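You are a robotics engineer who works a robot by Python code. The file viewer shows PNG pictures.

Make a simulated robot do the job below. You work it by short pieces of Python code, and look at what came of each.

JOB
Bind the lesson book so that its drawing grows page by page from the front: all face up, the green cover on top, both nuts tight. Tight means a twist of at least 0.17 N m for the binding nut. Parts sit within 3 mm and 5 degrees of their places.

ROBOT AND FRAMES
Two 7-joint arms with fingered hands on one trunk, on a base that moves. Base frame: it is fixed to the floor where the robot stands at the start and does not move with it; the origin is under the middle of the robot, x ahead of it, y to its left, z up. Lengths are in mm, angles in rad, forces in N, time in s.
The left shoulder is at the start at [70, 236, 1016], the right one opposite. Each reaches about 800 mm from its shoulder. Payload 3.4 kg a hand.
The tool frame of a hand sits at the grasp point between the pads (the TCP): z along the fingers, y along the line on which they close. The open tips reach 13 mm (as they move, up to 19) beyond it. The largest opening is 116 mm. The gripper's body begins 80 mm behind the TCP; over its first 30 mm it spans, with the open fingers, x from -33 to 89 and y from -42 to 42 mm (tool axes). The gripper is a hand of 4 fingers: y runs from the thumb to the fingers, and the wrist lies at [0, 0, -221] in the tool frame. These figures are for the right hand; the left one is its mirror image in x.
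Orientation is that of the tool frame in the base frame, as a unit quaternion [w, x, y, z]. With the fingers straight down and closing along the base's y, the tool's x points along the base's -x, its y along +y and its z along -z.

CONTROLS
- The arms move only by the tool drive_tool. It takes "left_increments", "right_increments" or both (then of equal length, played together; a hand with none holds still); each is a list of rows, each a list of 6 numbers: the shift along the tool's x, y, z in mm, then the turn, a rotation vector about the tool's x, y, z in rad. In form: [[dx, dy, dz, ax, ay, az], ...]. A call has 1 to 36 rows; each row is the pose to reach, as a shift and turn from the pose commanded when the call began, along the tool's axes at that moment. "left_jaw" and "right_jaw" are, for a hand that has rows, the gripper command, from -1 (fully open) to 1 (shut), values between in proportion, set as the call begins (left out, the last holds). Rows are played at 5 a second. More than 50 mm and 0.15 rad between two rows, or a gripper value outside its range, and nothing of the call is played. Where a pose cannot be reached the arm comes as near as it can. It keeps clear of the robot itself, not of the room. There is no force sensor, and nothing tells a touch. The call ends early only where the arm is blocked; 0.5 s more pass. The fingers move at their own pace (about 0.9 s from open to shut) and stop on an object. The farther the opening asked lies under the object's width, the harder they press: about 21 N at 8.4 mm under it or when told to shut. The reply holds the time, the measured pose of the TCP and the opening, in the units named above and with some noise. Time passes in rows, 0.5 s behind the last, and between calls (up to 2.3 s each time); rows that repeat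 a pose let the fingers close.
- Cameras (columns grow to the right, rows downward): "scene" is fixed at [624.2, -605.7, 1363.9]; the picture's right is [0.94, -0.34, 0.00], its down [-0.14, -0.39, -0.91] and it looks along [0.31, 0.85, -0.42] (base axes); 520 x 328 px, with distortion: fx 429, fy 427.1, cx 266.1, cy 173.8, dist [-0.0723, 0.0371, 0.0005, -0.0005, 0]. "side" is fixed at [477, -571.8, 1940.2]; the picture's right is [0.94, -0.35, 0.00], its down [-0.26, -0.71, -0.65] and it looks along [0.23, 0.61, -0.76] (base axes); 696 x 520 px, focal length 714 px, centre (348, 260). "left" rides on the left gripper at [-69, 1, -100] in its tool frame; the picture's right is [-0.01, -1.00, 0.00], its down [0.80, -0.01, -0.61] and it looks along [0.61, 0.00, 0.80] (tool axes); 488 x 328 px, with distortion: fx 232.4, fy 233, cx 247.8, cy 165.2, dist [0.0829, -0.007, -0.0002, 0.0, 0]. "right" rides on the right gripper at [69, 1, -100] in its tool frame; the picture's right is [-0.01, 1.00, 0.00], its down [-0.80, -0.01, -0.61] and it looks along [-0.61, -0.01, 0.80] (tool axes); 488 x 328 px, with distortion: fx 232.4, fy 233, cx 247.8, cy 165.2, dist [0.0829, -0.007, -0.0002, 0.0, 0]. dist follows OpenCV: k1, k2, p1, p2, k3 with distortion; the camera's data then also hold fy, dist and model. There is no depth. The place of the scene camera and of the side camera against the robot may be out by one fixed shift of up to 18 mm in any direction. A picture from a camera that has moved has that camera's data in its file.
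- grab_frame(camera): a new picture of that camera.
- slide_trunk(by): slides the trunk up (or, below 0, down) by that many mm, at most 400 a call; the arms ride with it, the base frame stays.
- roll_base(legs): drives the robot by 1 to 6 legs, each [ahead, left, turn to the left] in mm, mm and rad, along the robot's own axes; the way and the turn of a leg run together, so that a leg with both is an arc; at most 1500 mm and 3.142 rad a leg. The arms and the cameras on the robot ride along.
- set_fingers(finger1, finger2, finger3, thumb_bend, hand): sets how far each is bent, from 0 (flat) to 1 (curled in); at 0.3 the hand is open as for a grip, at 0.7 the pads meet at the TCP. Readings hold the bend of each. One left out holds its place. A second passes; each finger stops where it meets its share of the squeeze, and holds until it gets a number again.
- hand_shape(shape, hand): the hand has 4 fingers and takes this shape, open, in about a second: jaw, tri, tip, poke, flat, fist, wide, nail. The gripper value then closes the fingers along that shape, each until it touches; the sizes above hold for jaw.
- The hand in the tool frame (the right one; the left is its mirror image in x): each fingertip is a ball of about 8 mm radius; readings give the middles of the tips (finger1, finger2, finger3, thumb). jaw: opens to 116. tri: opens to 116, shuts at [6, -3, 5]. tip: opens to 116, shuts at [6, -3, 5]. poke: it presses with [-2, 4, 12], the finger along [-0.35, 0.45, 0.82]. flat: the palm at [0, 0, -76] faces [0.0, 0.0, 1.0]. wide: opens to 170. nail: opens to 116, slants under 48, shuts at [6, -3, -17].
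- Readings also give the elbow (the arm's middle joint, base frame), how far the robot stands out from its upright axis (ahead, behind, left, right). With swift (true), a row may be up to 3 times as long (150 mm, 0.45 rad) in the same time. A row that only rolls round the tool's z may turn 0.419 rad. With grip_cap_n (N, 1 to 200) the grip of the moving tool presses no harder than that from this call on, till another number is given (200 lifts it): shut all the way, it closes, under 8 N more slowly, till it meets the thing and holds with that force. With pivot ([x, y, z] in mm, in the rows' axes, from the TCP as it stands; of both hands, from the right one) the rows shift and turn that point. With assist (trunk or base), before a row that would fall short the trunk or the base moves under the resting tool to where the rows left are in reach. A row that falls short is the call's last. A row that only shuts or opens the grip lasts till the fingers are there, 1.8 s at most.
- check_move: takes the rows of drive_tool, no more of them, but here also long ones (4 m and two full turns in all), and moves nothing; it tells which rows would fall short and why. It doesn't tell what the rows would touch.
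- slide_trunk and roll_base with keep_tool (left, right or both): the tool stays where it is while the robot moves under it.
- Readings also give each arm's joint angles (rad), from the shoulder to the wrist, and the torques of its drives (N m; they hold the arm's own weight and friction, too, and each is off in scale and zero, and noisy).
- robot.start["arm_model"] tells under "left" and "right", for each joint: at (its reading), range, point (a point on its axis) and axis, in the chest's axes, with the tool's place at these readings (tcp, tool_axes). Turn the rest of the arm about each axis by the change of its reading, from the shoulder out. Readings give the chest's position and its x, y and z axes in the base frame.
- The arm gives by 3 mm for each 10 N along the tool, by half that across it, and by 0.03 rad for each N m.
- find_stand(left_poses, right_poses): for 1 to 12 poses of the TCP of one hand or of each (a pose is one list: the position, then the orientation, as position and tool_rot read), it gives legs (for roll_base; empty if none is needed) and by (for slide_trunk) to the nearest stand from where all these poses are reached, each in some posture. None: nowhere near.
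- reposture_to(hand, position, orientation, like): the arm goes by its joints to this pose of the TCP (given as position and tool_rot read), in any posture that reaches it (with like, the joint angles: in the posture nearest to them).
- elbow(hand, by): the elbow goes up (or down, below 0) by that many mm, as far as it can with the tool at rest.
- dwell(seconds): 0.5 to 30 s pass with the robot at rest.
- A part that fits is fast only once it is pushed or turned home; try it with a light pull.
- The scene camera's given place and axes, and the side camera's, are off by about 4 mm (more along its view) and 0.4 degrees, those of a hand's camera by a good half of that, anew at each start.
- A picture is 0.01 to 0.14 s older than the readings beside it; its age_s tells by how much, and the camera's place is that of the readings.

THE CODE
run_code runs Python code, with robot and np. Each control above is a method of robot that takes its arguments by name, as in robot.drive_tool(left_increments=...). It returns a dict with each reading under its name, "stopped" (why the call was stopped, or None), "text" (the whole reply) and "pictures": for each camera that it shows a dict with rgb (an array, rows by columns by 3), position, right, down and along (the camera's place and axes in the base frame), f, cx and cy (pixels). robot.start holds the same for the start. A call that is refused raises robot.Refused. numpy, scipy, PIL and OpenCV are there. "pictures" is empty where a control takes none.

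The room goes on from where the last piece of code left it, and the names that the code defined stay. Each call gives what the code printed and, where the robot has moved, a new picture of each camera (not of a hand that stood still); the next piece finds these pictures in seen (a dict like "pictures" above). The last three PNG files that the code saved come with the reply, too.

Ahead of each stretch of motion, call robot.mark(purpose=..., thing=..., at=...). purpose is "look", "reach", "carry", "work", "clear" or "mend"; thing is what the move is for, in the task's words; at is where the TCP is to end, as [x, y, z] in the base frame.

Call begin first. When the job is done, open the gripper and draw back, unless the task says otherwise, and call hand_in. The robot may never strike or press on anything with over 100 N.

Request:
begin()

```text
The code runs in /workdir/runs/start0.
time_s: 0.0
left_position: [426.0, 393.4, 1134.0]
left_tool_rot: [-0.001, 0.001, 1.0, -0.002]
left_width: 115.9
left_shape: jaw
left_bend: [0.3, 0.3, 0.3, 0.3]
left_fingertips: [[-19.6, 65.9, 4.8], [19.1, 65.7, 4.8], [19.2, -65.7, 4.6], [-18.6, -65.9, 5.2]]
left_joint angles: [2.834, 0.75, -2.482, 1.154, -0.885, 2.011, -1.422]
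left_joint torques: [7.65, -5.83, 4.26, -2.89, -0.03, -0.05, -0.01]
left_elbow: [155.2, 411.1, 1213.5]
right_position: [469.0, -53.7, 1049.0]
right_tool_rot: [0.0, 0.0, 1.0, -0.001]
right_width: 115.9
right_shape: jaw
right_bend: [0.3, 0.3, 0.3, 0.3]
right_fingertips: [[18.3, 65.2, 4.5], [-18.7, 66.0, 4.3], [-18.8, -65.6, 5.3], [19.0, -65.7, 5.0]]
right_joint angles: [2.0, 0.265, -1.346, 1.227, 1.876, -2.011, -0.494]
right_joint torques: [11.72, 1.82, 4.14, -1.23, 0.18, 0.31, 0.17]
right_elbow: [313.0, -281.8, 1134.6]
trunk travel left (down, up): [-523.0, 417.0]
robot x, y, heading: [-0.8, 1.8, -0.003]
stands out: [522.0, 263.0, 486.0, 351.0]
chest position: [3.0, 2.1, 1014.9]
chest axes: [[1.0, 0.0, -0.0026], [0.0, 1.0, -0.001], [0.0026, 0.001, 1.0]]
at 0 s; pictures: scene, right, left, side
```

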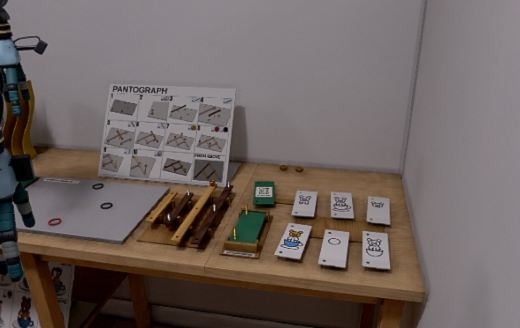

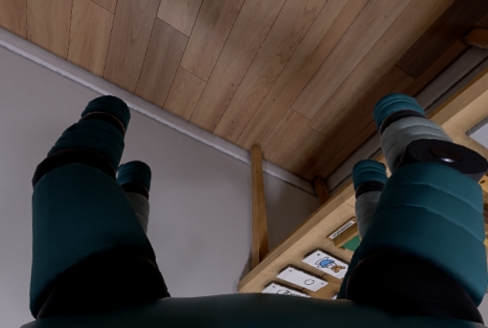

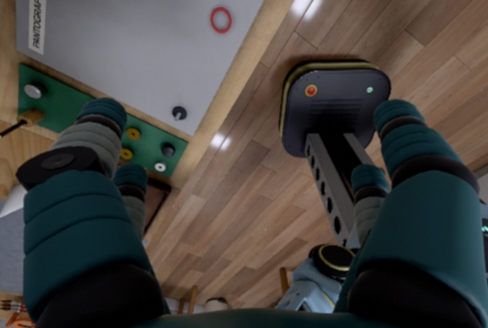

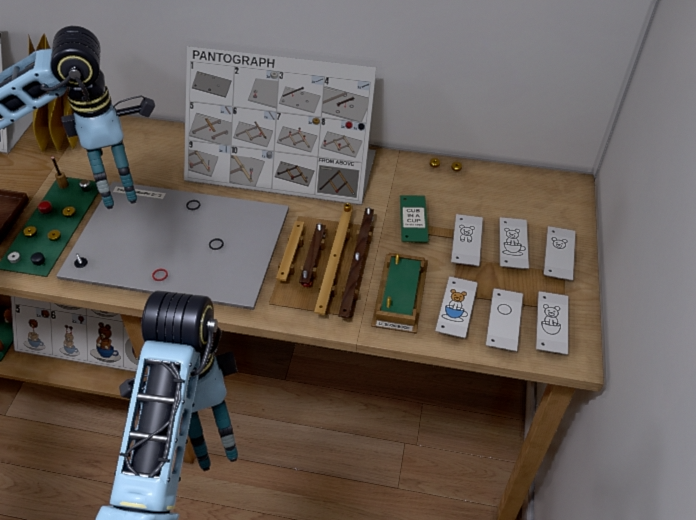

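```python
from PIL import Image
import cv2, json
S=robot.start
print(S.keys())
for k,p in S['pictures'].items():
    print(k,{a:(b if a!='rgb' else b.shape) for a,b in p.items()})
print(S['arm_model'])
def crop(p,x0,y0,x1,y1,s,name):
    im=Image.fromarray(p['rgb'] if isinstance(p,dict) else p).crop((x0,y0,x1,y1))
    im=im.resize((int(im.width*s),int(im.height*s)),Image.BICUBIC); im.save(name)
crop(S['pictures']['side'],360,140,620,390,4.5,'a.png')
crop(S['pictures']['scene'],205,150,425,300,5.5,'b.png')
```

```text
dict_keys(['stopped', 'text', 'time_s', 'left_position', 'left_tool_rot', 'left_width', 'left_shape', 'left_bend', 'left_fingertips', 'left_joint angles', 'left_joint torques', 'left_elbow', 'right_position', 'right_tool_rot', 'right_width', 'right_shape', 'right_bend', 'right_fingertips', 'right_joint angles', 'right_joint torques', 'right_elbow', 'trunk travel left (down, up)', 'robot x, y, heading', 'stands out', 'chest position', 'chest axes', 'pictures', 'arm_model'])
scene {'position': array([ 624.2, -605.7, 1363.9]), 'right': array([ 0.9398, -0.3416,  0.    ]), 'down': array([-0.1419, -0.3905, -0.9096]), 'along': array([ 0.3107,  0.8549, -0.4155]), 'f': 429.0, 'cx': 266.1, 'cy': 173.8, 'fy': 427.1, 'dist': array([-0.0723,  0.0371,  0.0005, -0.0005,  0.    ]), 'model': 'radial', 'age_s': 0.025, 'rgb': (328, 520, 3)}
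right {'position': array([ 398.4,  -52.4, 1150.8]), 'right': array([ 8.5e-03,  1.0e+00, -2.0e-04]), 'down': array([ 0.7953, -0.0066,  0.6063]), 'along': array([ 0.6063, -0.0053, -0.7953]), 'f': 232.4, 'cx': 247.8, 'cy': 165.2, 'fy': 233.0, 'dist': array([ 0.0829, -0.007 , -0.0002,  0.    ,  0.    ]), 'model': 'radial', 'age_s': 0.021, 'rgb': (328, 488, 3)}
left {'position': array([ 495.7,  395. , 1235.2]), 'right': array([ 1.04e-02, -1.00e+00,  1.00e-04]), 'down': array([-0.7939, -0.0082,  0.608 ]), 'along': array([-0.6079, -0.0064, -0.7939]), 'f': 232.4, 'cx': 247.8, 'cy': 165.2, 'fy': 233.0, 'dist': array([ 0.0829, -0.007 , -0.0002,  0.    ,  0.    ]), 'model': 'radial', 'age_s': 0.026, 'rgb': (328, 488, 3)}
side {'position': array([ 477. , -571.8, 1940.2]), 'right': array([ 0.9379, -0.347 ,  0.    ]), 'down': array([-0.2623, -0.7089, -0.6548]), 'along': array([ 0.2272,  0.6141, -0.7558]), 'f': 714.3, 'cx': 348.0, 'cy': 260.0, 'age_s': 0.035, 'rgb': (520, 696, 3)}
{'left': {'at': [2.83424, 0.75136, -2.48186, 1.15384, -0.88558, 2.01132, -1.42332], 'range': [[-1.15192, 2.96706], [-0.40143, 2.56563], [-2.56563, 2.56563], [0.03491, 2.51327], [-2.86234, 2.86234], [-2.00713, 2.00713], [-3.00197, 3.00197]], 'point': [[67.3, 168.1, 0.4], [67.3, 235.0, 0.5], [85.3, 291.0, 57.8], [152.5, 408.7, 196.0], [234.7, 418.8, 254.2], [419.0, 391.2, 343.0], [419.2, 391.3, 288.0]], 'axis': [[0.0, -1.0, -0.001], [-0.9539, -0.0003, 0.3001], [-0.2193, -0.6819, -0.6978], [0.4228, 0.5782, -0.6978], [-0.8928, 0.1335, -0.4303], [0.1471, 0.9891, 0.0017], [-0.0044, -0.0011, 1.0]], 'slides': [False, False, False, False, False, False, False], 'tcp': [420.0, 391.5, 121.6], 'tool_axes': [[-1.0, 0.0001, -0.0044], [0.0001, 1.0, 0.0011], [0.0044, 0.0011, -1.0]]}, 'right': {'at': [1.99962, 0.26442, -1.34617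, 1.22662, 1.87605, -2.01062, -0.49323], 'range': [[-1.15192, 2.96706], [-0.40143, 2.56563], [-2.56563, 2.56563], [0.03491, 2.51327], [-2.86234, 2.86234], [-2.00713, 2.00713], [-3.00197, 3.00197]], 'point': [[67.3, -170.3, 0.1], [67.3, -237.2, 0.0], [139.2, -258.6, 33.1], [311.1, -281.8, 119.2], [374.8, -220.6, 168.7], [462.7, -56.0, 257.0], [462.9, -56.0, 202.0]], 'axis': [[0.0, -1.0, -0.001], [0.4183, 0.001, -0.9083], [0.8767, -0.2618, 0.4034], [-0.4606, -0.2159, 0.8609], [0.4261, 0.7971, 0.4279], [0.8811, -0.473, 0.0038], [0.0045, 0.0004, -1.0]], 'slides': [False, False, False, False, False, False, False], 'tcp': [463.7, -56.0, 35.6], 'tool_axes': [[-1.0, -0.0005, -0.0045], [-0.0005, 1.0, 0.0004], [0.0045, 0.0004, -1.0]]}}
at 0 s; pictures: a.png, b.png
```

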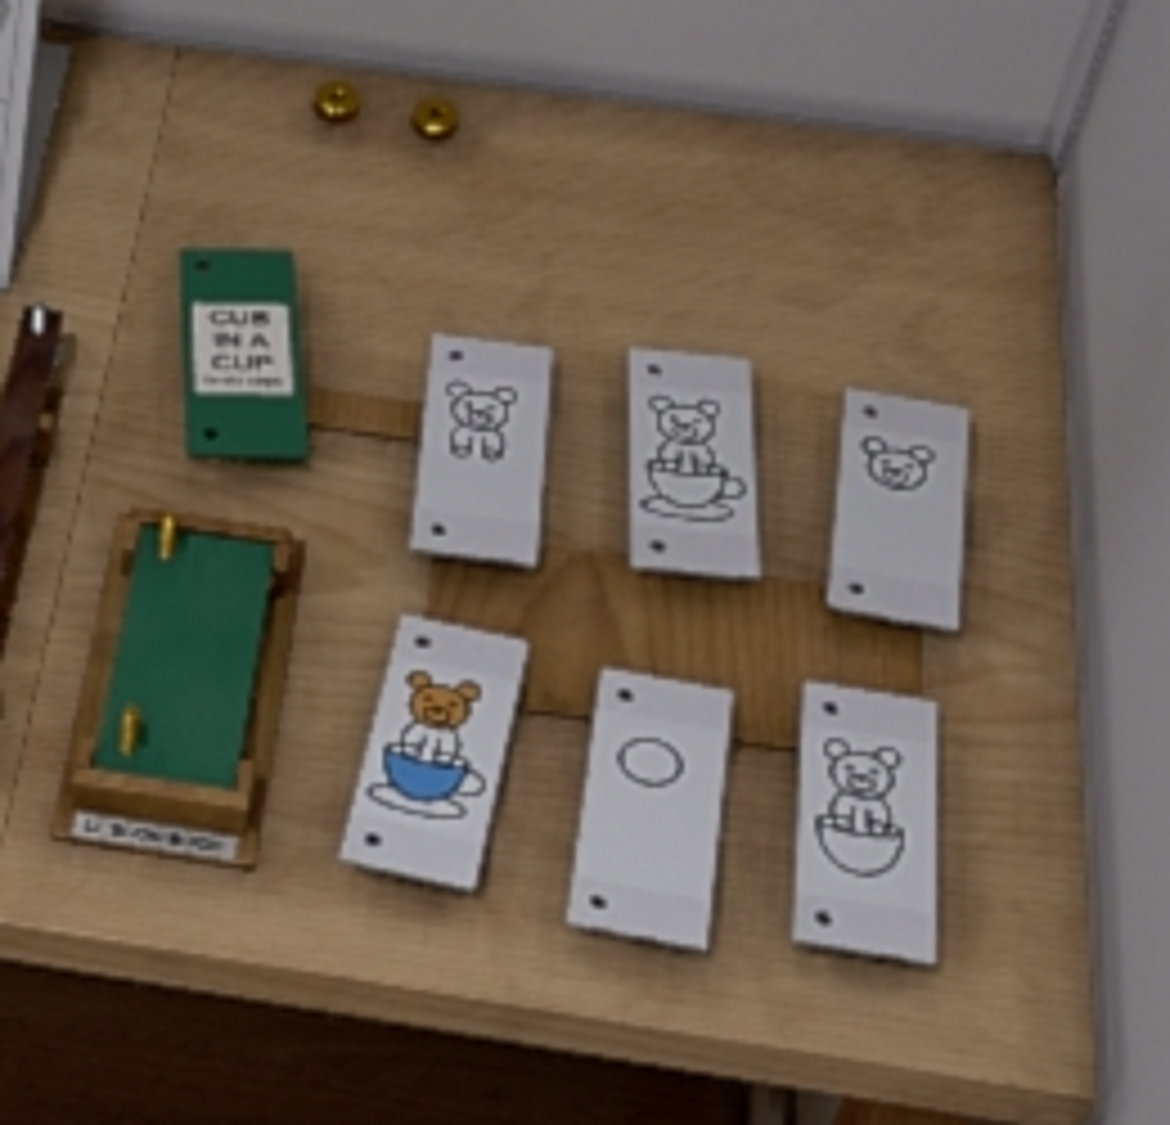

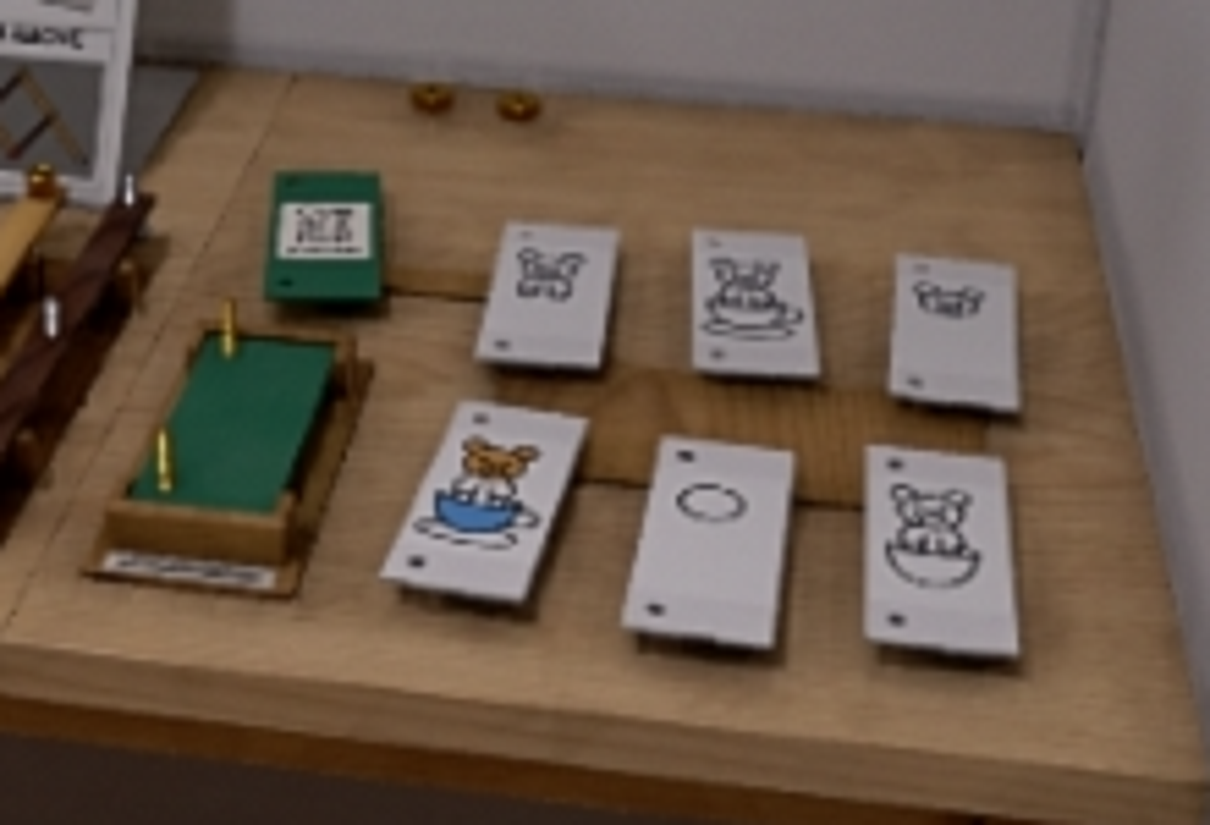

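```python
from scipy.spatial.transform import Rotation as Rot
from scipy.optimize import least_squares
def grab(cam,n=1):
    acc=[];p=None
    for i in range(n):
        r=robot.grab_frame(camera=cam); p=r['pictures'][cam]; acc.append(p['rgb'].astype(float))
    p=dict(p); p['rgb']=np.clip(np.mean(acc,0)+.5,0,255).astype(np.uint8); p['rgbf']=np.mean(acc,0); 
    return p
def camR(p):
    R=np.array([p['right'],p['down'],p['along']],float)
    u,s,vt=np.linalg.svd(R); return u@vt
def Kd(p):
    K=np.array([[p['f'],0,p['cx']],[0,p.get('fy',p['f']),p['cy']],[0,0,1.]])
    return K,np.array(p.get('dist',np.zeros(5)),float)
def proj(p,X):
    X=np.atleast_2d(np.array(X,float)); K,d=Kd(p)
    Xc=(X-p['position'])@camR(p).T
    return cv2.projectPoints(Xc,np.zeros(3),np.zeros(3),K,d)[0].reshape(-1,2)
def ray(p,uv):
    K,d=Kd(p); uv=np.atleast_2d(np.array(uv,float))
    n=cv2.undistortPointsIter(uv.reshape(-1,1,2),K,d,None,None,(3,50,1e-9)).reshape(-1,2)
    v=np.c_[n,np.ones(len(n))]@camR(p); return v/np.linalg.norm(v,axis=1)[:,None]
def onz(p,uv,z):
    v=ray(p,uv); t=(z-p['position'][2])/v[:,2]; return p['position']+v*t[:,None]
def tri(obs):
    A=np.zeros((3,3));b=np.zeros(3);L=[]
    for p,uv in obs:
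        v=ray(p,uv)[0];M=np.eye(3)-np.outer(v,v);A+=M;b+=M@p['position'];L.append((M,p['position']))
    X=np.linalg.solve(A,b);return X,[float(np.linalg.norm(M@(X-c))) for M,c in L]
np.set_printoptions(precision=2,suppress=True,linewidth=160)
side0=grab('side',12); scene0=grab('scene',12)
r=robot.grab_frame(camera='side'); print(r['text'])
def crop(p,x0,y0,x1,y1,s,name,gain=1.0):
    a=p['rgb'] if isinstance(p,dict) else p
    a=np.clip(a.astype(float)*gain,0,255).astype(np.uint8)
    im=Image.fromarray(a).crop((x0,y0,x1,y1))
    im=im.resize((int(im.width*s),int(im.height*s)),Image.LANCZOS); im.save(name)
crop(side0,365,185,485,345,8,'a.png',1.3)
crop(scene0,212,172,322,272,10,'b.png',1.5)
crop(side0,410,145,490,185,10,'c.png',1.3)
```

```text
taken
at 0 s; pictures: a.png, b.png, c.png
```

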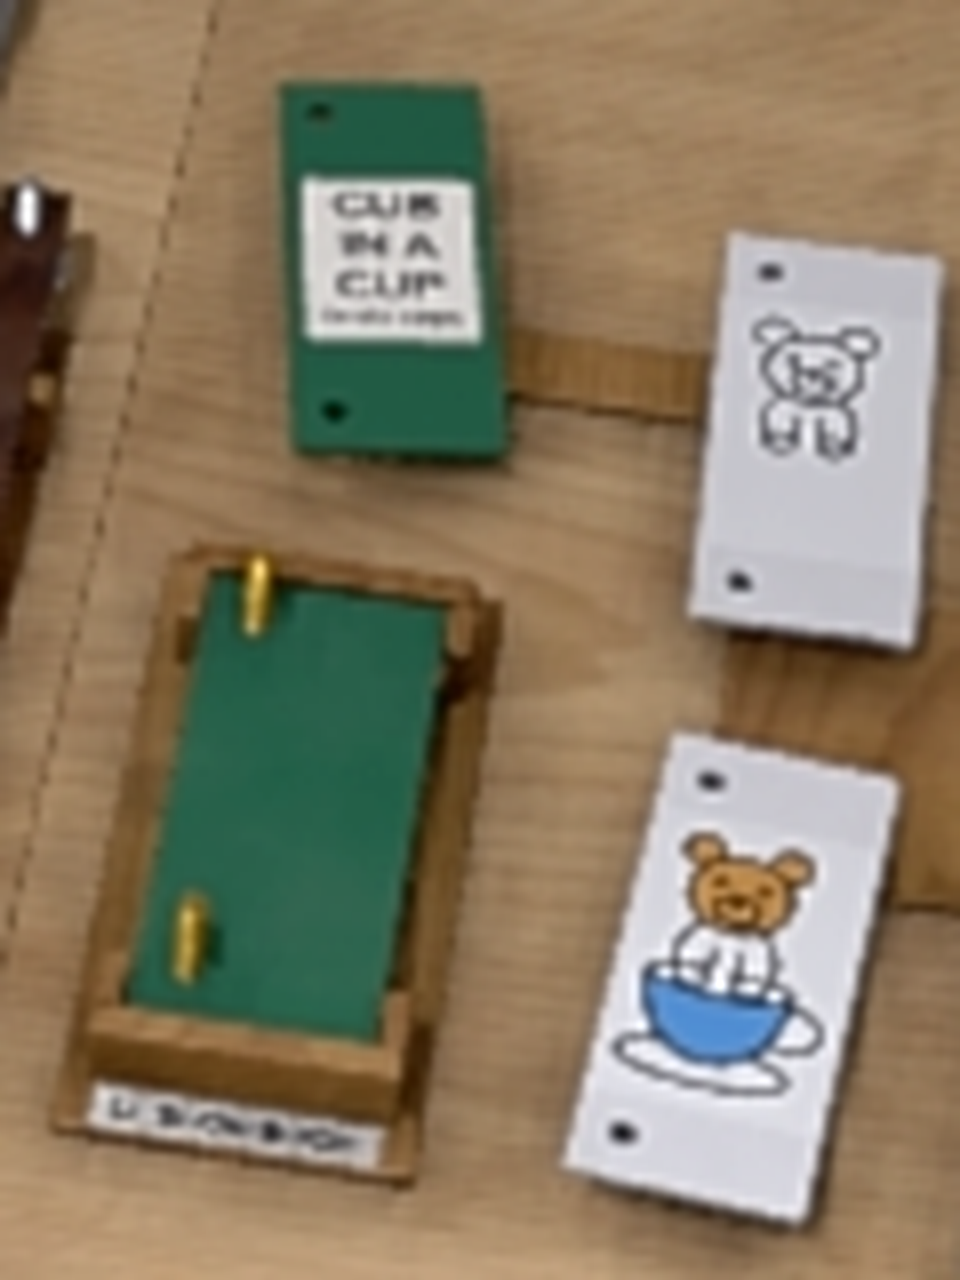

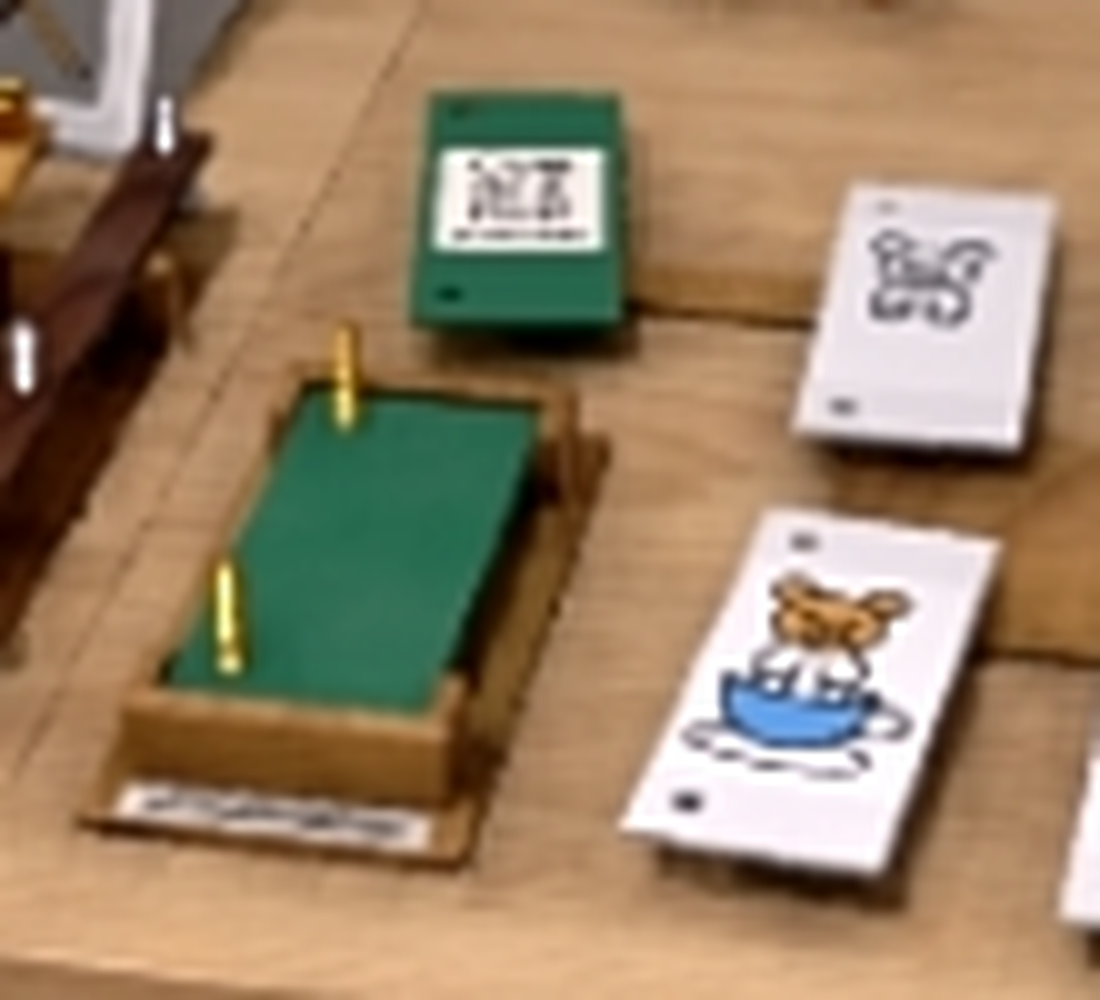

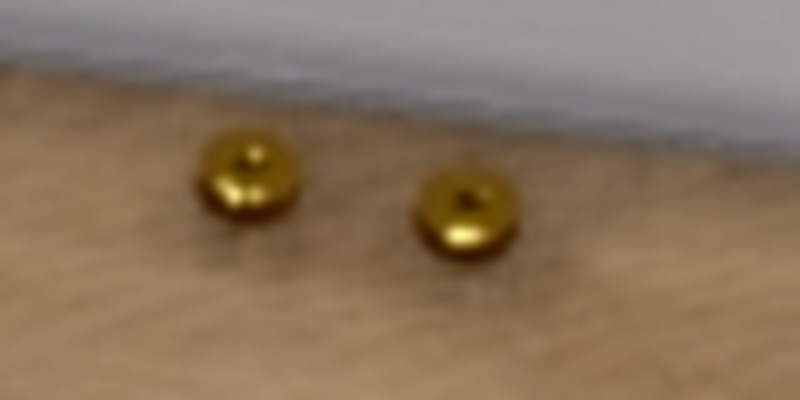

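```python
def A(x,y): return (360+x/4.5, 140+y/4.5)
def B(x,y): return (205+x/5.5-.5, 150+y/5.5-.5)
def A8(x,y): return (365+x/8,185+y/8)
def B10(x,y): return (212+x/10-.5,172+y/10-.5)
pts={
'cov_FL':(A8(280,85),B10(430,93)),'cov_FR':(A8(482,88),B10(618,93)),'cov_NL':(A8(295,445),B10(411,315)),'cov_NR':(A8(505,452),B10(622,318)),
'cov_h1':(A8(320,110),B10(460,110)),'cov_h2':(A8(335,411),B10(449,293)),
'p6_FL':(A8(673,732),B10(765,510)),'p6_FR':(A8(901,775),B10(1003,540)),'p6_NL':(A8(562,1162),B10(621,826)),'p6_NR':(A8(806,1218),B10(882,866)),
'p6_h1':(A8(712,781),B10(804,542)),'p6_h2':(A8(622,1133),B10(686,802)),
'p3_h1':(A8(770,272),B10(886,207)),'p3_h2':(A8(739,582),B10(842,406)),
'p5_h1':(A(654,370),B(713,243)),'p5_h2':(A(657,546),B(717,355)),
'p2_h1':(A(870,412),B(921,268)),'p2_h2':(A(856,589),B(915,382)),
'p1_h1':(A(625,695),B(685,456)),'p1_h2':(A(598,902),B(655,609)),
'p4_h1':(A(830,708),B(895,464)),'p4_h2':(A(823,918),B(897,619)),
'post1_top':(A8(260,560),B10(346,325)),'post1_bot':(A8(254,630),B10(346,427)),
'post2_top':(A8(192,897),B10(224,565)),'post2_bot':(A8(186,977),B10(231,668)),
'back_FL':(A8(212,572),B10(302,390)),'back_FR':(A8(450,607),B10(540,410)),
'jig_NL':(A8(53,1125),B10(80,818)),'jig_NR':(A8(412,1180),B10(465,858)),
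'nut1':(A(337,98),B(432,93)),'nut2':(A(435,115),B(518,101)),
'tab_FR':(A(1057,160),B(1083,150)),'tab_NR':(A(1097,1095),B(1210,775)),
}
T0={}
for k,(a,b) in pts.items():
    X,e=tri([(side0,a),(scene0,b)]);T0[k]=X;print(k,X,np.round(e,1))
for k in ['cov','p6','p3','p5','p2','p1','p4']:
    d=T0[k+'_h1']-T0[k+'_h2'];print(k,np.linalg.norm(d),np.degrees(np.arctan2(d[1],d[0])))
d=T0['post1_top']-T0['post2_top'];print(np.linalg.norm(d),np.degrees(np.arctan2(d[1],d[0])))
```

```text
cov_FL [984.76 475.15 822.24] [3.9 3.9]
cov_FR [1036.02  453.01  823.9 ] [4.5 4.5]
cov_NL [936.18 348.68 821.02] [3.2 3.2]
cov_NR [987.47 326.8  821.57] [2.9 2.9]
cov_h1 [990.59 462.41 821.77] [4.8 4.8]
cov_h2 [949.87 355.48 821.98] [3.9 3.9]
p6_FL [987.29 225.58 819.86] [3.8 3.8]
p6_FR [1036.03  193.53  819.14] [3.4 3.4]
p6_NL [905.97 114.28 819.25] [2.7 2.7]
p6_NR [952.19  78.39 821.44] [3. 3.]
p6_h1 [989.44 207.01 820.79] [3.5 3.5]
p6_h2 [922.29 116.39 820.35] [3. 3.]
p3_h1 [1081.44  362.73  821.38] [4.3 4.3]
p3_h2 [1024.9   264.82  820.8 ] [3.8 3.8]
p5_h1 [1166.23  320.71  821.95] [4.6 4.6]
p5_h2 [1114.94  221.81  820.31] [4.1 4.1]
p2_h1 [1249.97  260.88  821.76] [4.3 4.3]
p2_h2 [1186.97  167.46  820.97] [4.2 4.2]
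p1_h1 [1060.05  149.26  820.41] [3.7 3.7]
p1_h2 [997.3   54.78 820.53] [3.1 3.1]
p4_h1 [1141.19  111.75  820.56] [3.8 3.8]
p4_h2 [1081.03   14.89  821.49] [3.4 3.4]
post1_top [898.35 286.08 856.88] [2.5 2.5]
post1_bot [898.96 288.53 826.55] [3. 3.]
post2_top [841.59 195.23 852.71] [3.4 3.4]
post2_bot [840.12 190.43 828.03] [2.5 2.5]
back_FL [895.15 310.1  826.93] [4.1 4.1]
back_FR [947.37 276.73 828.64] [4. 4.]
jig_NL [799.61 174.14 807.28] [2.4 2.4]
jig_NR [874.31 128.12 809.09] [2.2 2.2]
nut1 [1109.59  558.61  815.78] [4.4 4.4]
nut2 [1150.63  527.18  817.52] [4.6 4.6]
tab_FR [1463.23  413.    785.86] [4.5 4.5]
tab_NR [1147.98  -91.17  807.79] [4. 4.]
cov 114.42315156080942 69.14923645906865
p6 112.7911273283067 53.46595939989097
p3 113.05916414008722 59.99216383686417
p5 111.41637805586059 62.58767922590922
p2 112.67743053002933 56.004693515326856
p1 113.42648440309445 56.40997197483647
p4 114.02330051759655 58.153858862896975
107.20697511324795 58.00279486253597
at 0 s; pictures: none, as the robot has not moved
```

```python
left0=grab('left',8); right0=grab('right',8)
crop(left0,0,0,488,328,2.5,'a.png',1.6)
crop(right0,0,0,488,328,2.5,'b.png',1.8)
crop(side0,0,0,696,520,2,'c.png',1.7)
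th=np.radians(58); ev=np.array([np.cos(th),np.sin(th),0]); eu=np.array([np.sin(th),-np.cos(th),0]); ez=np.array([0,0,1.])
Muv=np.array([eu,ev,ez])
def uv(X): return np.array(X)@Muv.T
def xy(U): return np.array(U,float)@Muv
for k,X in T0.items(): print(k,uv(X))
```

```text
cov_FL [583.34 924.79 822.24]
cov_FR [638.54 933.18 823.9 ]
cov_NL [609.15 791.8  821.02]
cov_NR [664.25 800.42 821.57]
cov_h1 [595.03 917.08 821.77]
cov_h2 [617.15 804.82 821.98]
p6_FL [717.73 714.48 819.86]
p6_FR [776.04 713.13 819.14]
p6_NL [707.74 577.01 819.25]
p6_NR [765.96 571.06 821.44]
p6_h1 [729.39 699.88 820.79]
p6_h2 [720.47 587.44 820.35]
p3_h1 [724.9  880.69 821.38]
p3_h2 [728.83 767.7  820.8 ]
p5_h1 [819.07 889.99 821.95]
p5_h2 [827.98 778.94 820.31]
p2_h1 [921.79 883.62 821.76]
p2_h2 [917.87 771.01 820.97]
p1_h1 [819.87 688.32 820.41]
p1_h2 [816.73 574.94 820.53]
p4_h1 [908.57 699.51 820.56]
p4_h2 [908.87 585.49 821.49]
post1_top [610.25 718.66 856.88]
post1_bot [609.47 721.07 826.55]
post2_top [610.25 611.53 852.71]
post2_bot [611.55 606.69 828.03]
back_FL [594.8  737.34 826.93]
back_FR [656.77 736.71 828.64]
jig_NL [585.82 571.41 807.28]
jig_NR [673.57 571.97 809.09]
nut1 [ 644.97 1061.72  815.78]
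nut2 [ 696.43 1056.81  817.52]
tab_FR [1022.04 1125.64  785.86]
tab_NR [1021.86  531.02  807.79]
at 0 s; pictures: a.png, b.png, c.png
```

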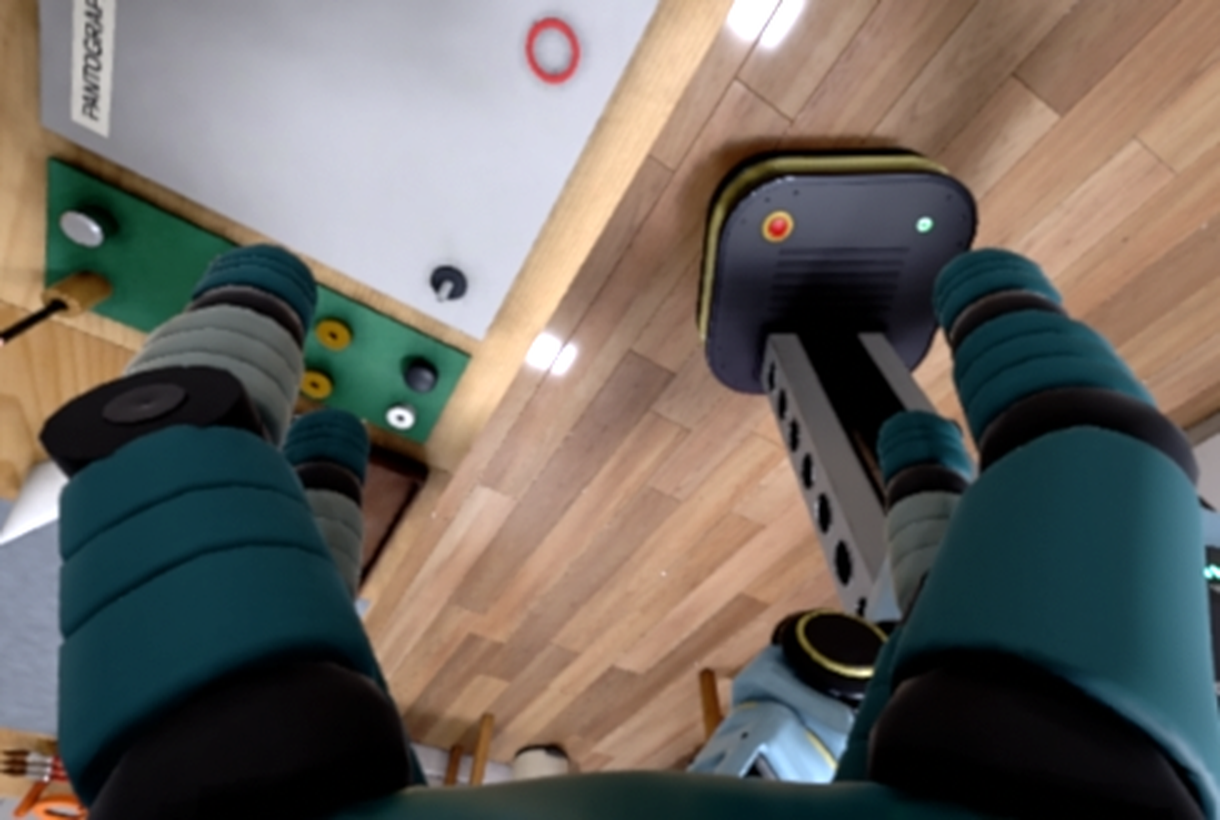

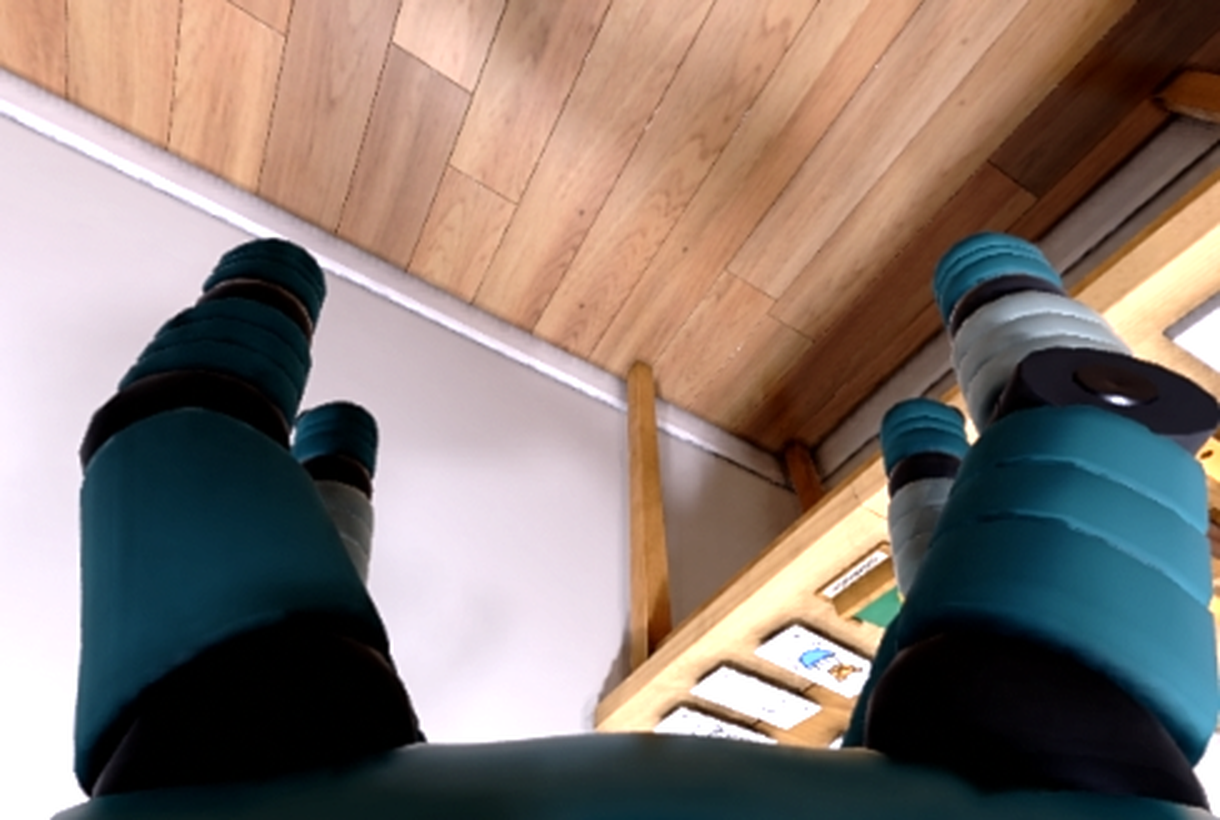

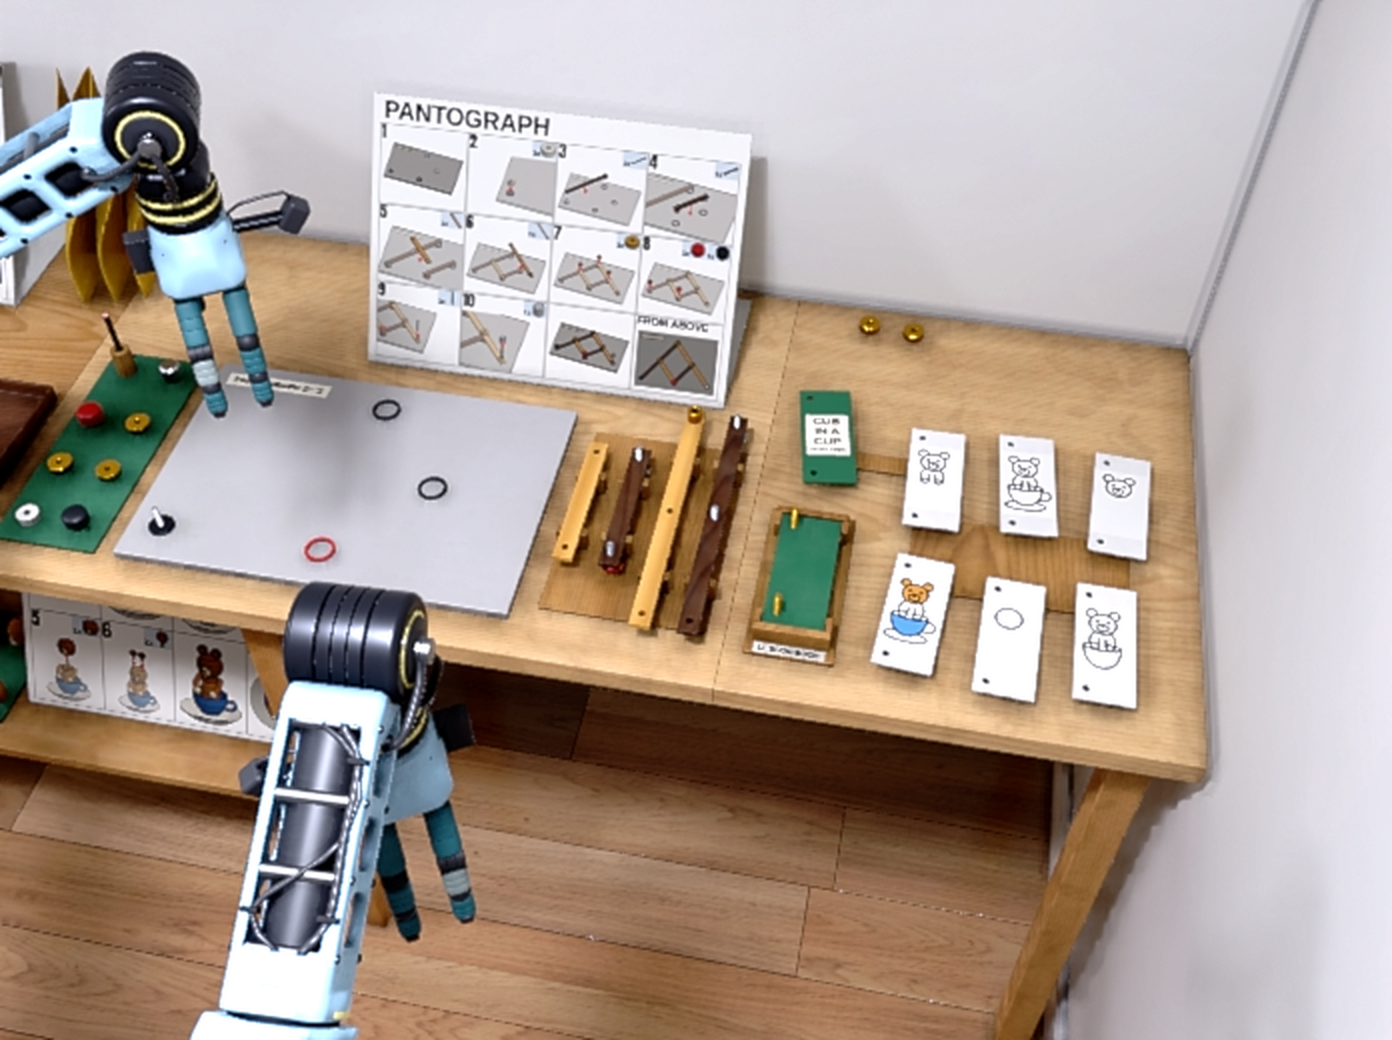

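```python
for nm,px,z in [('base front',(850,152),60),('base frontL',(745,160),60),('base left',(700,290),60),('base right',(977,215),120),('base rearL',(735,388),150),('estop',(778,226),200),('colL',(770,335),190),('colL2',(797,335),190),('colR',(860,335),190),('colR2',(882,335),190)]:
    print(nm,onz(left0,np.array(px)/2.5-.5,z)[0])
print('col top',[onz(left0,np.array((862,612))/2.5-.5,z)[0] for z in (700,800,850)])
for nm,px,z in [('mid leg foot',(378,925),0),('midleg top',(262,632),770),('right leg top',(1120,772),770),('wall corner',(1190,352),805),('wall back',(900,305),805),('wall back2',(760,288),805),('tab NR',(1207,765),805),('tab front',(715,685),805),('tab front L',(100,575),805),('sign top R',(750,135),1040),('sign botR',(724,405),805),('sign botL',(370,360),805),('sign backR',(752,300),805)]:
    print(nm,uv(onz(side0,np.array(px)/2,z)[0]))
for nm,px,z in [('right leg foot',(640,365),0),('wall floor',(300,275),0),('wall floor2',(50,105),0),('back leg',(795,445),0),('mid back leg',(1160,95),0)]:
    print(nm,uv(onz(right0,np.array(px)/2.5-.5,z)[0]))
print(tri([(side0,(750/2,135/2)),(scene0,(236,89))]),uv(tri([(side0,(750/2,135/2)),(scene0,(236,89))])[0]))
print(uv(S['left_position']),uv(S['right_position']))
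```

```text
base front [211.78 -33.73  60.  ]
base frontL [199.63 157.81  60.  ]
base left [-62.15 216.3   60.  ]
base right [ 114.51 -272.4   120.  ]
base rearL [-257.87  128.06  150.  ]
estop [126.5  111.33 200.  ]
colL [-98.5   84.32 190.  ]
colL2 [-98.32  29.92 190.  ]
colR [-98.12 -95.73 190.  ]
colR2 [ -98.12 -139.13  190.  ]
col top [array([-288.59,   19.48,  700.  ]), array([-142.05,   89.65,  800.  ]), array([-68.78, 124.73, 850.  ])]
mid leg foot [ 74.26 563.84   0.  ]
midleg top [101.2  524.02 770.  ]
right leg top [955.87 534.44 770.  ]
wall corner [1021.67 1102.89  805.  ]
wall back [ 679.94 1117.63  805.  ]
wall back2 [ 508.7  1114.49  805.  ]
tab NR [1026.33  535.15  805.  ]
tab front [568.23 530.25 805.  ]
tab front L [-70.63 535.45 805.  ]
sign top R [ 494.62 1085.93 1040.  ]
sign botR [504.28 905.67 805.  ]
sign botL [ 86.5  895.29 805.  ]
sign backR [ 503.09 1090.44  805.  ]
right leg foot [967.02 587.93   0.  ]
wall floor [1152.5  -125.77    0.  ]
wall floor2 [1059.82 -530.83    0.  ]
back leg [ 963.78 1059.44    0.  ]
mid back leg [  74.93 1042.54    0.  ]
(array([ 978.81,  627.59, 1062.51]), [2.8846661633616058, 2.8846661633617297]) [ 497.51 1050.92 1062.51]
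[ 152.8   559.37 1134.  ] [ 426.19  202.99 1049.  ]
at 0 s; pictures: none, as the robot has not moved
```

```python
AM=S['arm_model']
def fk(q,side='right',full=False):
    m=AM[side];R=np.eye(3);t=np.zeros(3);P=[]
    for i in range(7):
        a=np.array(m['axis'][i]);a=a/np.linalg.norm(a);p=np.array(m['point'][i])
        P.append(R@p+t)
        Ri=Rot.from_rotvec(a*(q[i]-m['at'][i])).as_matrix()
        t=R@(p-Ri@p)+t;R=R@Ri
    pos=R@np.array(m['tcp'])+t; Rt=R@np.array(m['tool_axes']).T
    return (pos,Rt,P) if full else (pos,Rt)
def ik(pos,Rt,q0,side='right',w=2.0,qref=None):
    rg=np.array(AM[side]['range']); qref=np.array(q0) if qref is None else qref
    def f(q):
        p,R=fk(q,side)
        return np.r_[p-pos,300*Rot.from_matrix(R@Rt.T).as_rotvec(),w*0.3*(q-qref)]
    s=least_squares(f,np.clip(q0,rg[:,0]+.02,rg[:,1]-.02),bounds=(rg[:,0]+.01,rg[:,1]-.01))
    return s.x,np.linalg.norm(s.fun[:6])
def Rdown(yaw):
    # tool z down, tool -x points along base heading 'yaw'
    c,s=np.cos(yaw),np.sin(yaw)
    return np.array([[-c,-s,0],[-s,c,0],[0,0,-1.]]).T
def quat(R):
    q=Rot.from_matrix(R).as_quat();return [q[3],q[0],q[1],q[2]]
def Rq(q): return Rot.from_quat([q[1],q[2],q[3],q[0]]).as_matrix()
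targets={'jig':(626,665,850,0),'p6':(742,643,824,-4),'p5':(840,835,824,5),'p4':(926,642,824,0),'p3':(744,825,824,2),'p2':(937,827,824,-2),'p1':(835,631,824,-2),'cov':(623,864,824,11),'nut1':(645,1061,825,0),'nut2':(696,1057,825,0),'postN':(610,608,860,0),'postF':(610,720,860,0)}
def evalstand(u0,v0,hd,zc,keys=None,pr=True):
    h=np.radians(58+hd);Rc=Rot.from_euler('z',h).as_matrix();c=xy([u0,v0,zc]);q=np.array(S['right_joint angles'])
    for k in keys or targets:
        t=targets[k];pos=Rc.T@(xy(t[:3])-c);Rt=Rc.T@Rdown(np.radians(58+t[3]))
        q1,e=ik(pos,Rt,q); P=fk(q1,full=True)[2]
        if pr: print(f'{k:6s} err {e:5.1f}',q1,'elbow',uv(Rc@P[3]+c).round())
for st in [(500,330,0,1150),(520,400,15,1130)]:
    print(st);evalstand(*st)
print(robot.find_stand(right_poses=[list(xy(t[:3]))+quat(Rdown(np.radians(58+t[3]))) for t in targets.values()]))
```

```text
(500, 330, 0, 1150)
jig    err   0.0 [ 1.45  0.83 -1.74  2.26  1.35 -1.43 -0.12] elbow [ 920.  601. 1121.]
p6     err   0.0 [ 1.44  1.31 -1.86  2.39  1.24 -1.32 -0.37] elbow [ 994.  493. 1129.]
p5     err   0.0 [ 1.44  1.02 -1.71  1.5   1.52 -1.31 -1.16] elbow [ 955.  564. 1124.]
p4     err   0.0 [ 1.5   1.78 -1.87  2.15  1.38 -1.26 -1.18] elbow [1010.  366. 1143.]
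p3     err   0.0 [ 1.44  0.87 -1.71  1.62  1.47 -1.33 -0.84] elbow [ 928.  593. 1120.]
p2     err   0.0 [ 1.43  1.14 -1.71  1.36  1.57 -1.3  -1.31] elbow [ 974.  535. 1127.]
p1     err   0.0 [ 1.47  1.65 -1.88  2.36  1.27 -1.28 -0.78] elbow [1012.  402. 1140.]
cov    err   0.0 [ 1.43  0.46 -1.69  1.32  1.49 -1.36 -0.89] elbow [ 832.  652. 1110.]
nut1   err  79.8 [ 1.39 -0.03 -1.45  0.2   1.4  -1.27 -1.34] elbow [ 700.  666. 1105.]
nut2   err  72.4 [ 1.37  0.04 -1.23  0.2   1.2  -1.3  -1.42] elbow [ 720.  668. 1104.]
postN  err   0.0 [ 1.45  0.79 -1.74  2.43  1.32 -1.47  0.09] elbow [ 912.  607. 1119.]
postF  err   0.0 [ 1.48  0.71 -1.69  2.03  1.43 -1.44 -0.24] elbow [ 895.  621. 1126.]
(520, 400, 15, 1130)
jig    err  43.4 [ 0.57  0.86 -0.93  2.5   1.11 -1.96  0.06] elbow [886. 692. 974.]
p6     err  77.9 [-0.4   2.03 -0.27  2.5   1.44 -0.84 -0.28] elbow [ 953.  658. 1225.]
p5     err   0.0 [ 1.54  1.71 -1.83  2.1   1.43 -1.33 -0.99] elbow [1000.  587. 1123.]
p4     err   0.0 [ 1.26  2.56 -1.83  2.49  1.38 -1.1  -1.37] elbow [ 953.  374. 1188.]
p3     err   0.0 [ 1.51  1.48 -1.81  2.21  1.39 -1.34 -0.59] elbow [ 979.  646. 1120.]
p2     err   0.0 [ 1.57  1.88 -1.84  1.94  1.47 -1.33 -1.2 ] elbow [1006.  540. 1122.]
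p1     err  56.3 [-0.22  2.49 -0.99  2.5   2.02 -0.17 -1.26] elbow [ 896.  631. 1324.]
cov    err   0.0 [ 1.47  1.01 -1.73  1.98  1.43 -1.37 -0.51] elbow [ 897.  746. 1109.]
nut1   err   0.0 [ 1.44  0.56 -1.63  0.87  1.57 -1.4  -0.99] elbow [ 784.  794. 1097.]
nut2   err   0.0 [ 1.44  0.7  -1.63  0.96  1.57 -1.4  -1.04] elbow [ 822.  784. 1099.]
postN  err  67.2 [ 2.48  0.04 -2.43  2.5   2.07 -0.53  0.34] elbow [ 678.  704. 1333.]
postF  err   2.8 [ 1.51  1.07 -1.73  2.5   1.39 -1.47  0.13] elbow [ 911.  735. 1116.]
{'stopped': None, 'text': 'legs: [[675.0, 150.0, 0.0], [0.0, 0.0, 1.571]]\nby: 300.0', 'legs': [[675.0, 150.0, 0.0], [0.0, 0.0, 1.571]], 'by': 300.0, 'pictures': {}}
at 0 s; pictures: scene, side
```

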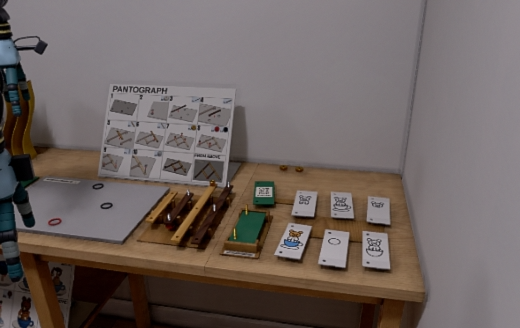

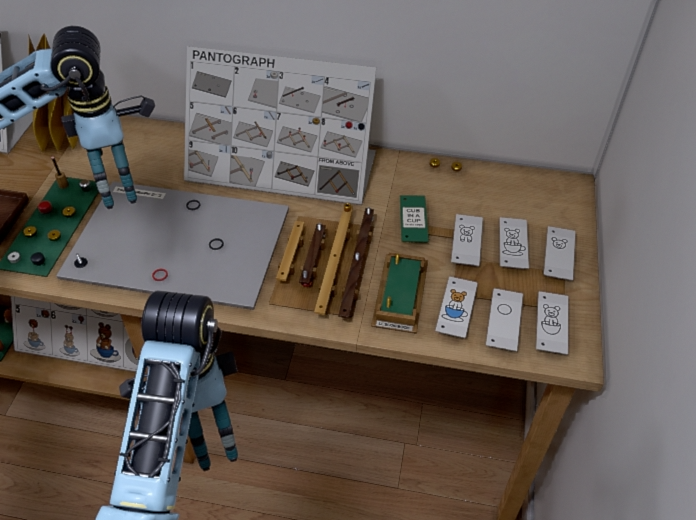

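```python
pk=['jig','p6','p5','p4','p3','p2','p1','cov']
for st,keys in [((420,320,0,1170),pk),((420,480,0,1290),['nut1','nut2','postN','postF']),((450,420,20,1290),None)]:
    print(st);evalstand(*st,keys=keys)
```

```text
(420, 320, 0, 1170)
jig    err   0.0 [ 1.45  1.11 -1.8   2.27  1.3  -1.35 -0.37] elbow [ 890.  532. 1146.]
p6     err   0.0 [ 1.44  1.51 -1.9   2.27  1.26 -1.23 -0.69] elbow [ 929.  428. 1155.]
p5     err   0.0 [ 1.38  1.04 -1.7   1.27  1.57 -1.27 -1.43] elbow [ 879.  547. 1136.]
p4     err   0.0 [ 1.5   1.77 -1.9   1.86  1.46 -1.19 -1.45] elbow [ 931.  360. 1162.]
p3     err   0.0 [ 1.4   0.97 -1.73  1.49  1.5  -1.27 -1.07] elbow [ 867.  561. 1136.]
p2     err   0.0 [ 1.34  1.07 -1.66  0.98  1.64 -1.27 -1.62] elbow [ 883.  540. 1132.]
p1     err   0.0 [ 1.46  1.74 -1.9   2.15  1.33 -1.2  -1.09] elbow [ 931.  366. 1162.]
cov    err   0.0 [ 1.39  0.62 -1.7   1.3   1.49 -1.31 -1.05] elbow [ 792.  623. 1125.]
(420, 480, 0, 1290)
nut1   err   0.0 [ 1.16  0.29 -1.69  0.59  1.53 -1.12 -1.24] elbow [ 708.  794. 1180.]
nut2   err   0.0 [ 1.16  0.4  -1.67  0.63  1.55 -1.11 -1.31] elbow [ 738.  787. 1182.]
postN  err  14.4 [ 1.27  0.84 -2.55  2.5   0.41 -1.17  0.46] elbow [ 850.  726. 1211.]
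postF  err   0.0 [ 1.15  1.05 -2.04  2.36  0.78 -1.19 -0.05] elbow [ 882.  686. 1214.]
(450, 420, 20, 1290)
jig    err   0.0 [ 1.04  1.38 -2.18  2.49  0.49 -1.08  0.22] elbow [ 878.  708. 1237.]
p6     err   0.0 [ 1.18  1.82 -2.5   2.37  0.39 -0.74 -0.09] elbow [ 922.  603. 1288.]
p5     err   0.0 [ 1.27  1.68 -2.14  1.77  1.39 -0.72 -1.15] elbow [ 911.  649. 1276.]
p4     err   0.0 [ 1.16  2.17 -2.38  1.93  1.31 -0.43 -1.4 ] elbow [ 919.  520. 1325.]
p3     err   0.0 [ 1.23  1.55 -2.1   1.96  1.14 -0.8  -0.66] elbow [ 898.  681. 1266.]
p2     err   0.0 [ 1.36  1.75 -2.25  1.51  1.7  -0.69 -1.5 ] elbow [ 917.  630. 1277.]
p1     err   0.0 [ 1.21  2.15 -2.48  2.2   0.73 -0.54 -0.75] elbow [ 920.  519. 1316.]
cov    err   0.0 [ 1.2   1.18 -1.96  1.88  1.15 -0.94 -0.55] elbow [ 838.  757. 1233.]
nut1   err   0.0 [ 1.13  0.73 -1.66  0.81  1.59 -1.07 -1.13] elbow [ 732.  808. 1192.]
nut2   err   0.0 [ 1.11  0.83 -1.65  0.83  1.63 -1.05 -1.23] elbow [ 759.  799. 1196.]
postN  err  20.0 [ 1.23  1.03 -2.56  2.5   0.34 -1.13  0.66] elbow [ 816.  771. 1216.]
postF  err   0.0 [ 1.14  1.34 -2.08  2.4   0.74 -1.09  0.08] elbow [ 870.  722. 1241.]
at 0 s; pictures: none, as the robot has not moved
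```

```python
def show(r,side='right'):
    R=Rq(r[side+'_tool_rot']);
    e=Rot.from_matrix(Muv@R@(Muv@Rdown(th)).T).as_rotvec()
    print('t',r['time_s'],'stop',r['stopped'],'| uv',uv(r[side+'_position']),'rot(deg,uvz)',np.degrees(e),'w',r[side+'_width'],'elbow',uv(r[side+'_elbow']).round())
    print('  q',r[side+'_joint angles'],'tau',r[side+'_joint torques'],'chest',r['chest position'],r['robot x, y, heading'])
robot.mark(purpose='reach',thing='the coloured page of the lesson book',at=[float(a) for a in xy([474,790,1049])])
r=robot.slide_trunk(by=155,keep_tool='right'); show(r)
d=xy([420,320,0])[:2]-np.array(r['robot x, y, heading'][:2]); t=th-r['robot x, y, heading'][2]
V=np.array([[np.sin(t),-(1-np.cos(t))],[1-np.cos(t),np.sin(t)]])/t
al=np.linalg.solve(V,d);print(al,t)
r=robot.roll_base(legs=[[float(al[0]),float(al[1]),float(t)]]); show(r); print(r['text'])
print(uv(list(r['robot x, y, heading'][:2])+[0]))
```

```text
t 3.0 stop None | uv [ 426.25  203.27 1048.7 ] rot(deg,uvz) [ -0.22  -0.15 -58.  ] w 115.9 elbow [ 448. -100. 1219.]
  q [1.744, 0.415, -1.477, 1.578, 1.73, -1.733, -0.387] tau [12.04, 1.46, 5.28, -0.47, 0.26, 0.21, 0.22] chest [3.7, 1.0, 1171.0] [-0.8, 1.8, -0.003]
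[ 504.39 -224.4 ] 1.015290966156711
t 6.9 stop None | uv [ 470.35  786.57 1049.1 ] rot(deg,uvz) [-0.21 -0.14  0.41] w 115.9 elbow [ 741.  647. 1221.]
  q [1.744, 0.415, -1.477, 1.578, 1.73, -1.735, -0.387] tau [12.02, 1.97, 5.52, -0.28, 0.27, 0.27, 0.18] chest [526.1, 49.6, 1171.7] [522.5, 46.8, 1.019]
time_s: 6.9
left_position: [413.5, 616.9, 1289.5]
left_tool_rot: [-0.002, -0.488, 0.873, -0.001]
left_width: 115.9
left_shape: jaw
left_bend: [0.3, 0.3, 0.3, 0.3]
left_fingertips: [[-19.6, 65.9, 4.8], [19.1, 65.7, 4.8], [19.2, -65.7, 4.6], [-18.6, -65.9, 5.2]]
left_joint angles: [2.833, 0.75, -2.48, 1.152, -0.885, 2.012, -1.424]
left_joint torques: [8.11, -5.29, 4.3, -2.66, -0.04, 0.03, 0.03]
left_elbow: [256.3, 395.3, 1365.8]
right_position: [815.7, 417.8, 1049.1]
right_tool_rot: [-0.001, -0.488, 0.873, -0.002]
right_width: 115.9
right_shape: jaw
right_bend: [0.3, 0.3, 0.3, 0.3]
right_fingertips: [[18.3, 65.2, 4.5], [-18.7, 66.0, 4.3], [-18.8, -65.6, 5.3], [19.0, -65.7, 5.0]]
right_joint angles: [1.744, 0.415, -1.477, 1.578, 1.73, -1.735, -0.387]
right_joint torques: [12.02, 1.97, 5.52, -0.28, 0.27, 0.27, 0.18]
right_elbow: [970.9, 156.2, 1221.1]
trunk travel left (down, up): [-678.0, 262.0]
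robot x, y, heading: [522.5, 46.8, 1.019]
stands out: [523.0, 263.0, 485.0, 383.0]
chest position: [526.1, 49.6, 1171.7]
chest axes: [[0.5243, 0.8515, -0.0033], [-0.8515, 0.5243, -0.0008], [0.001, 0.0032, 1.0]]
cut short: leg 1
[418.3  316.57   0.  ]
at 7 s; pictures: scene, right, left, side
```

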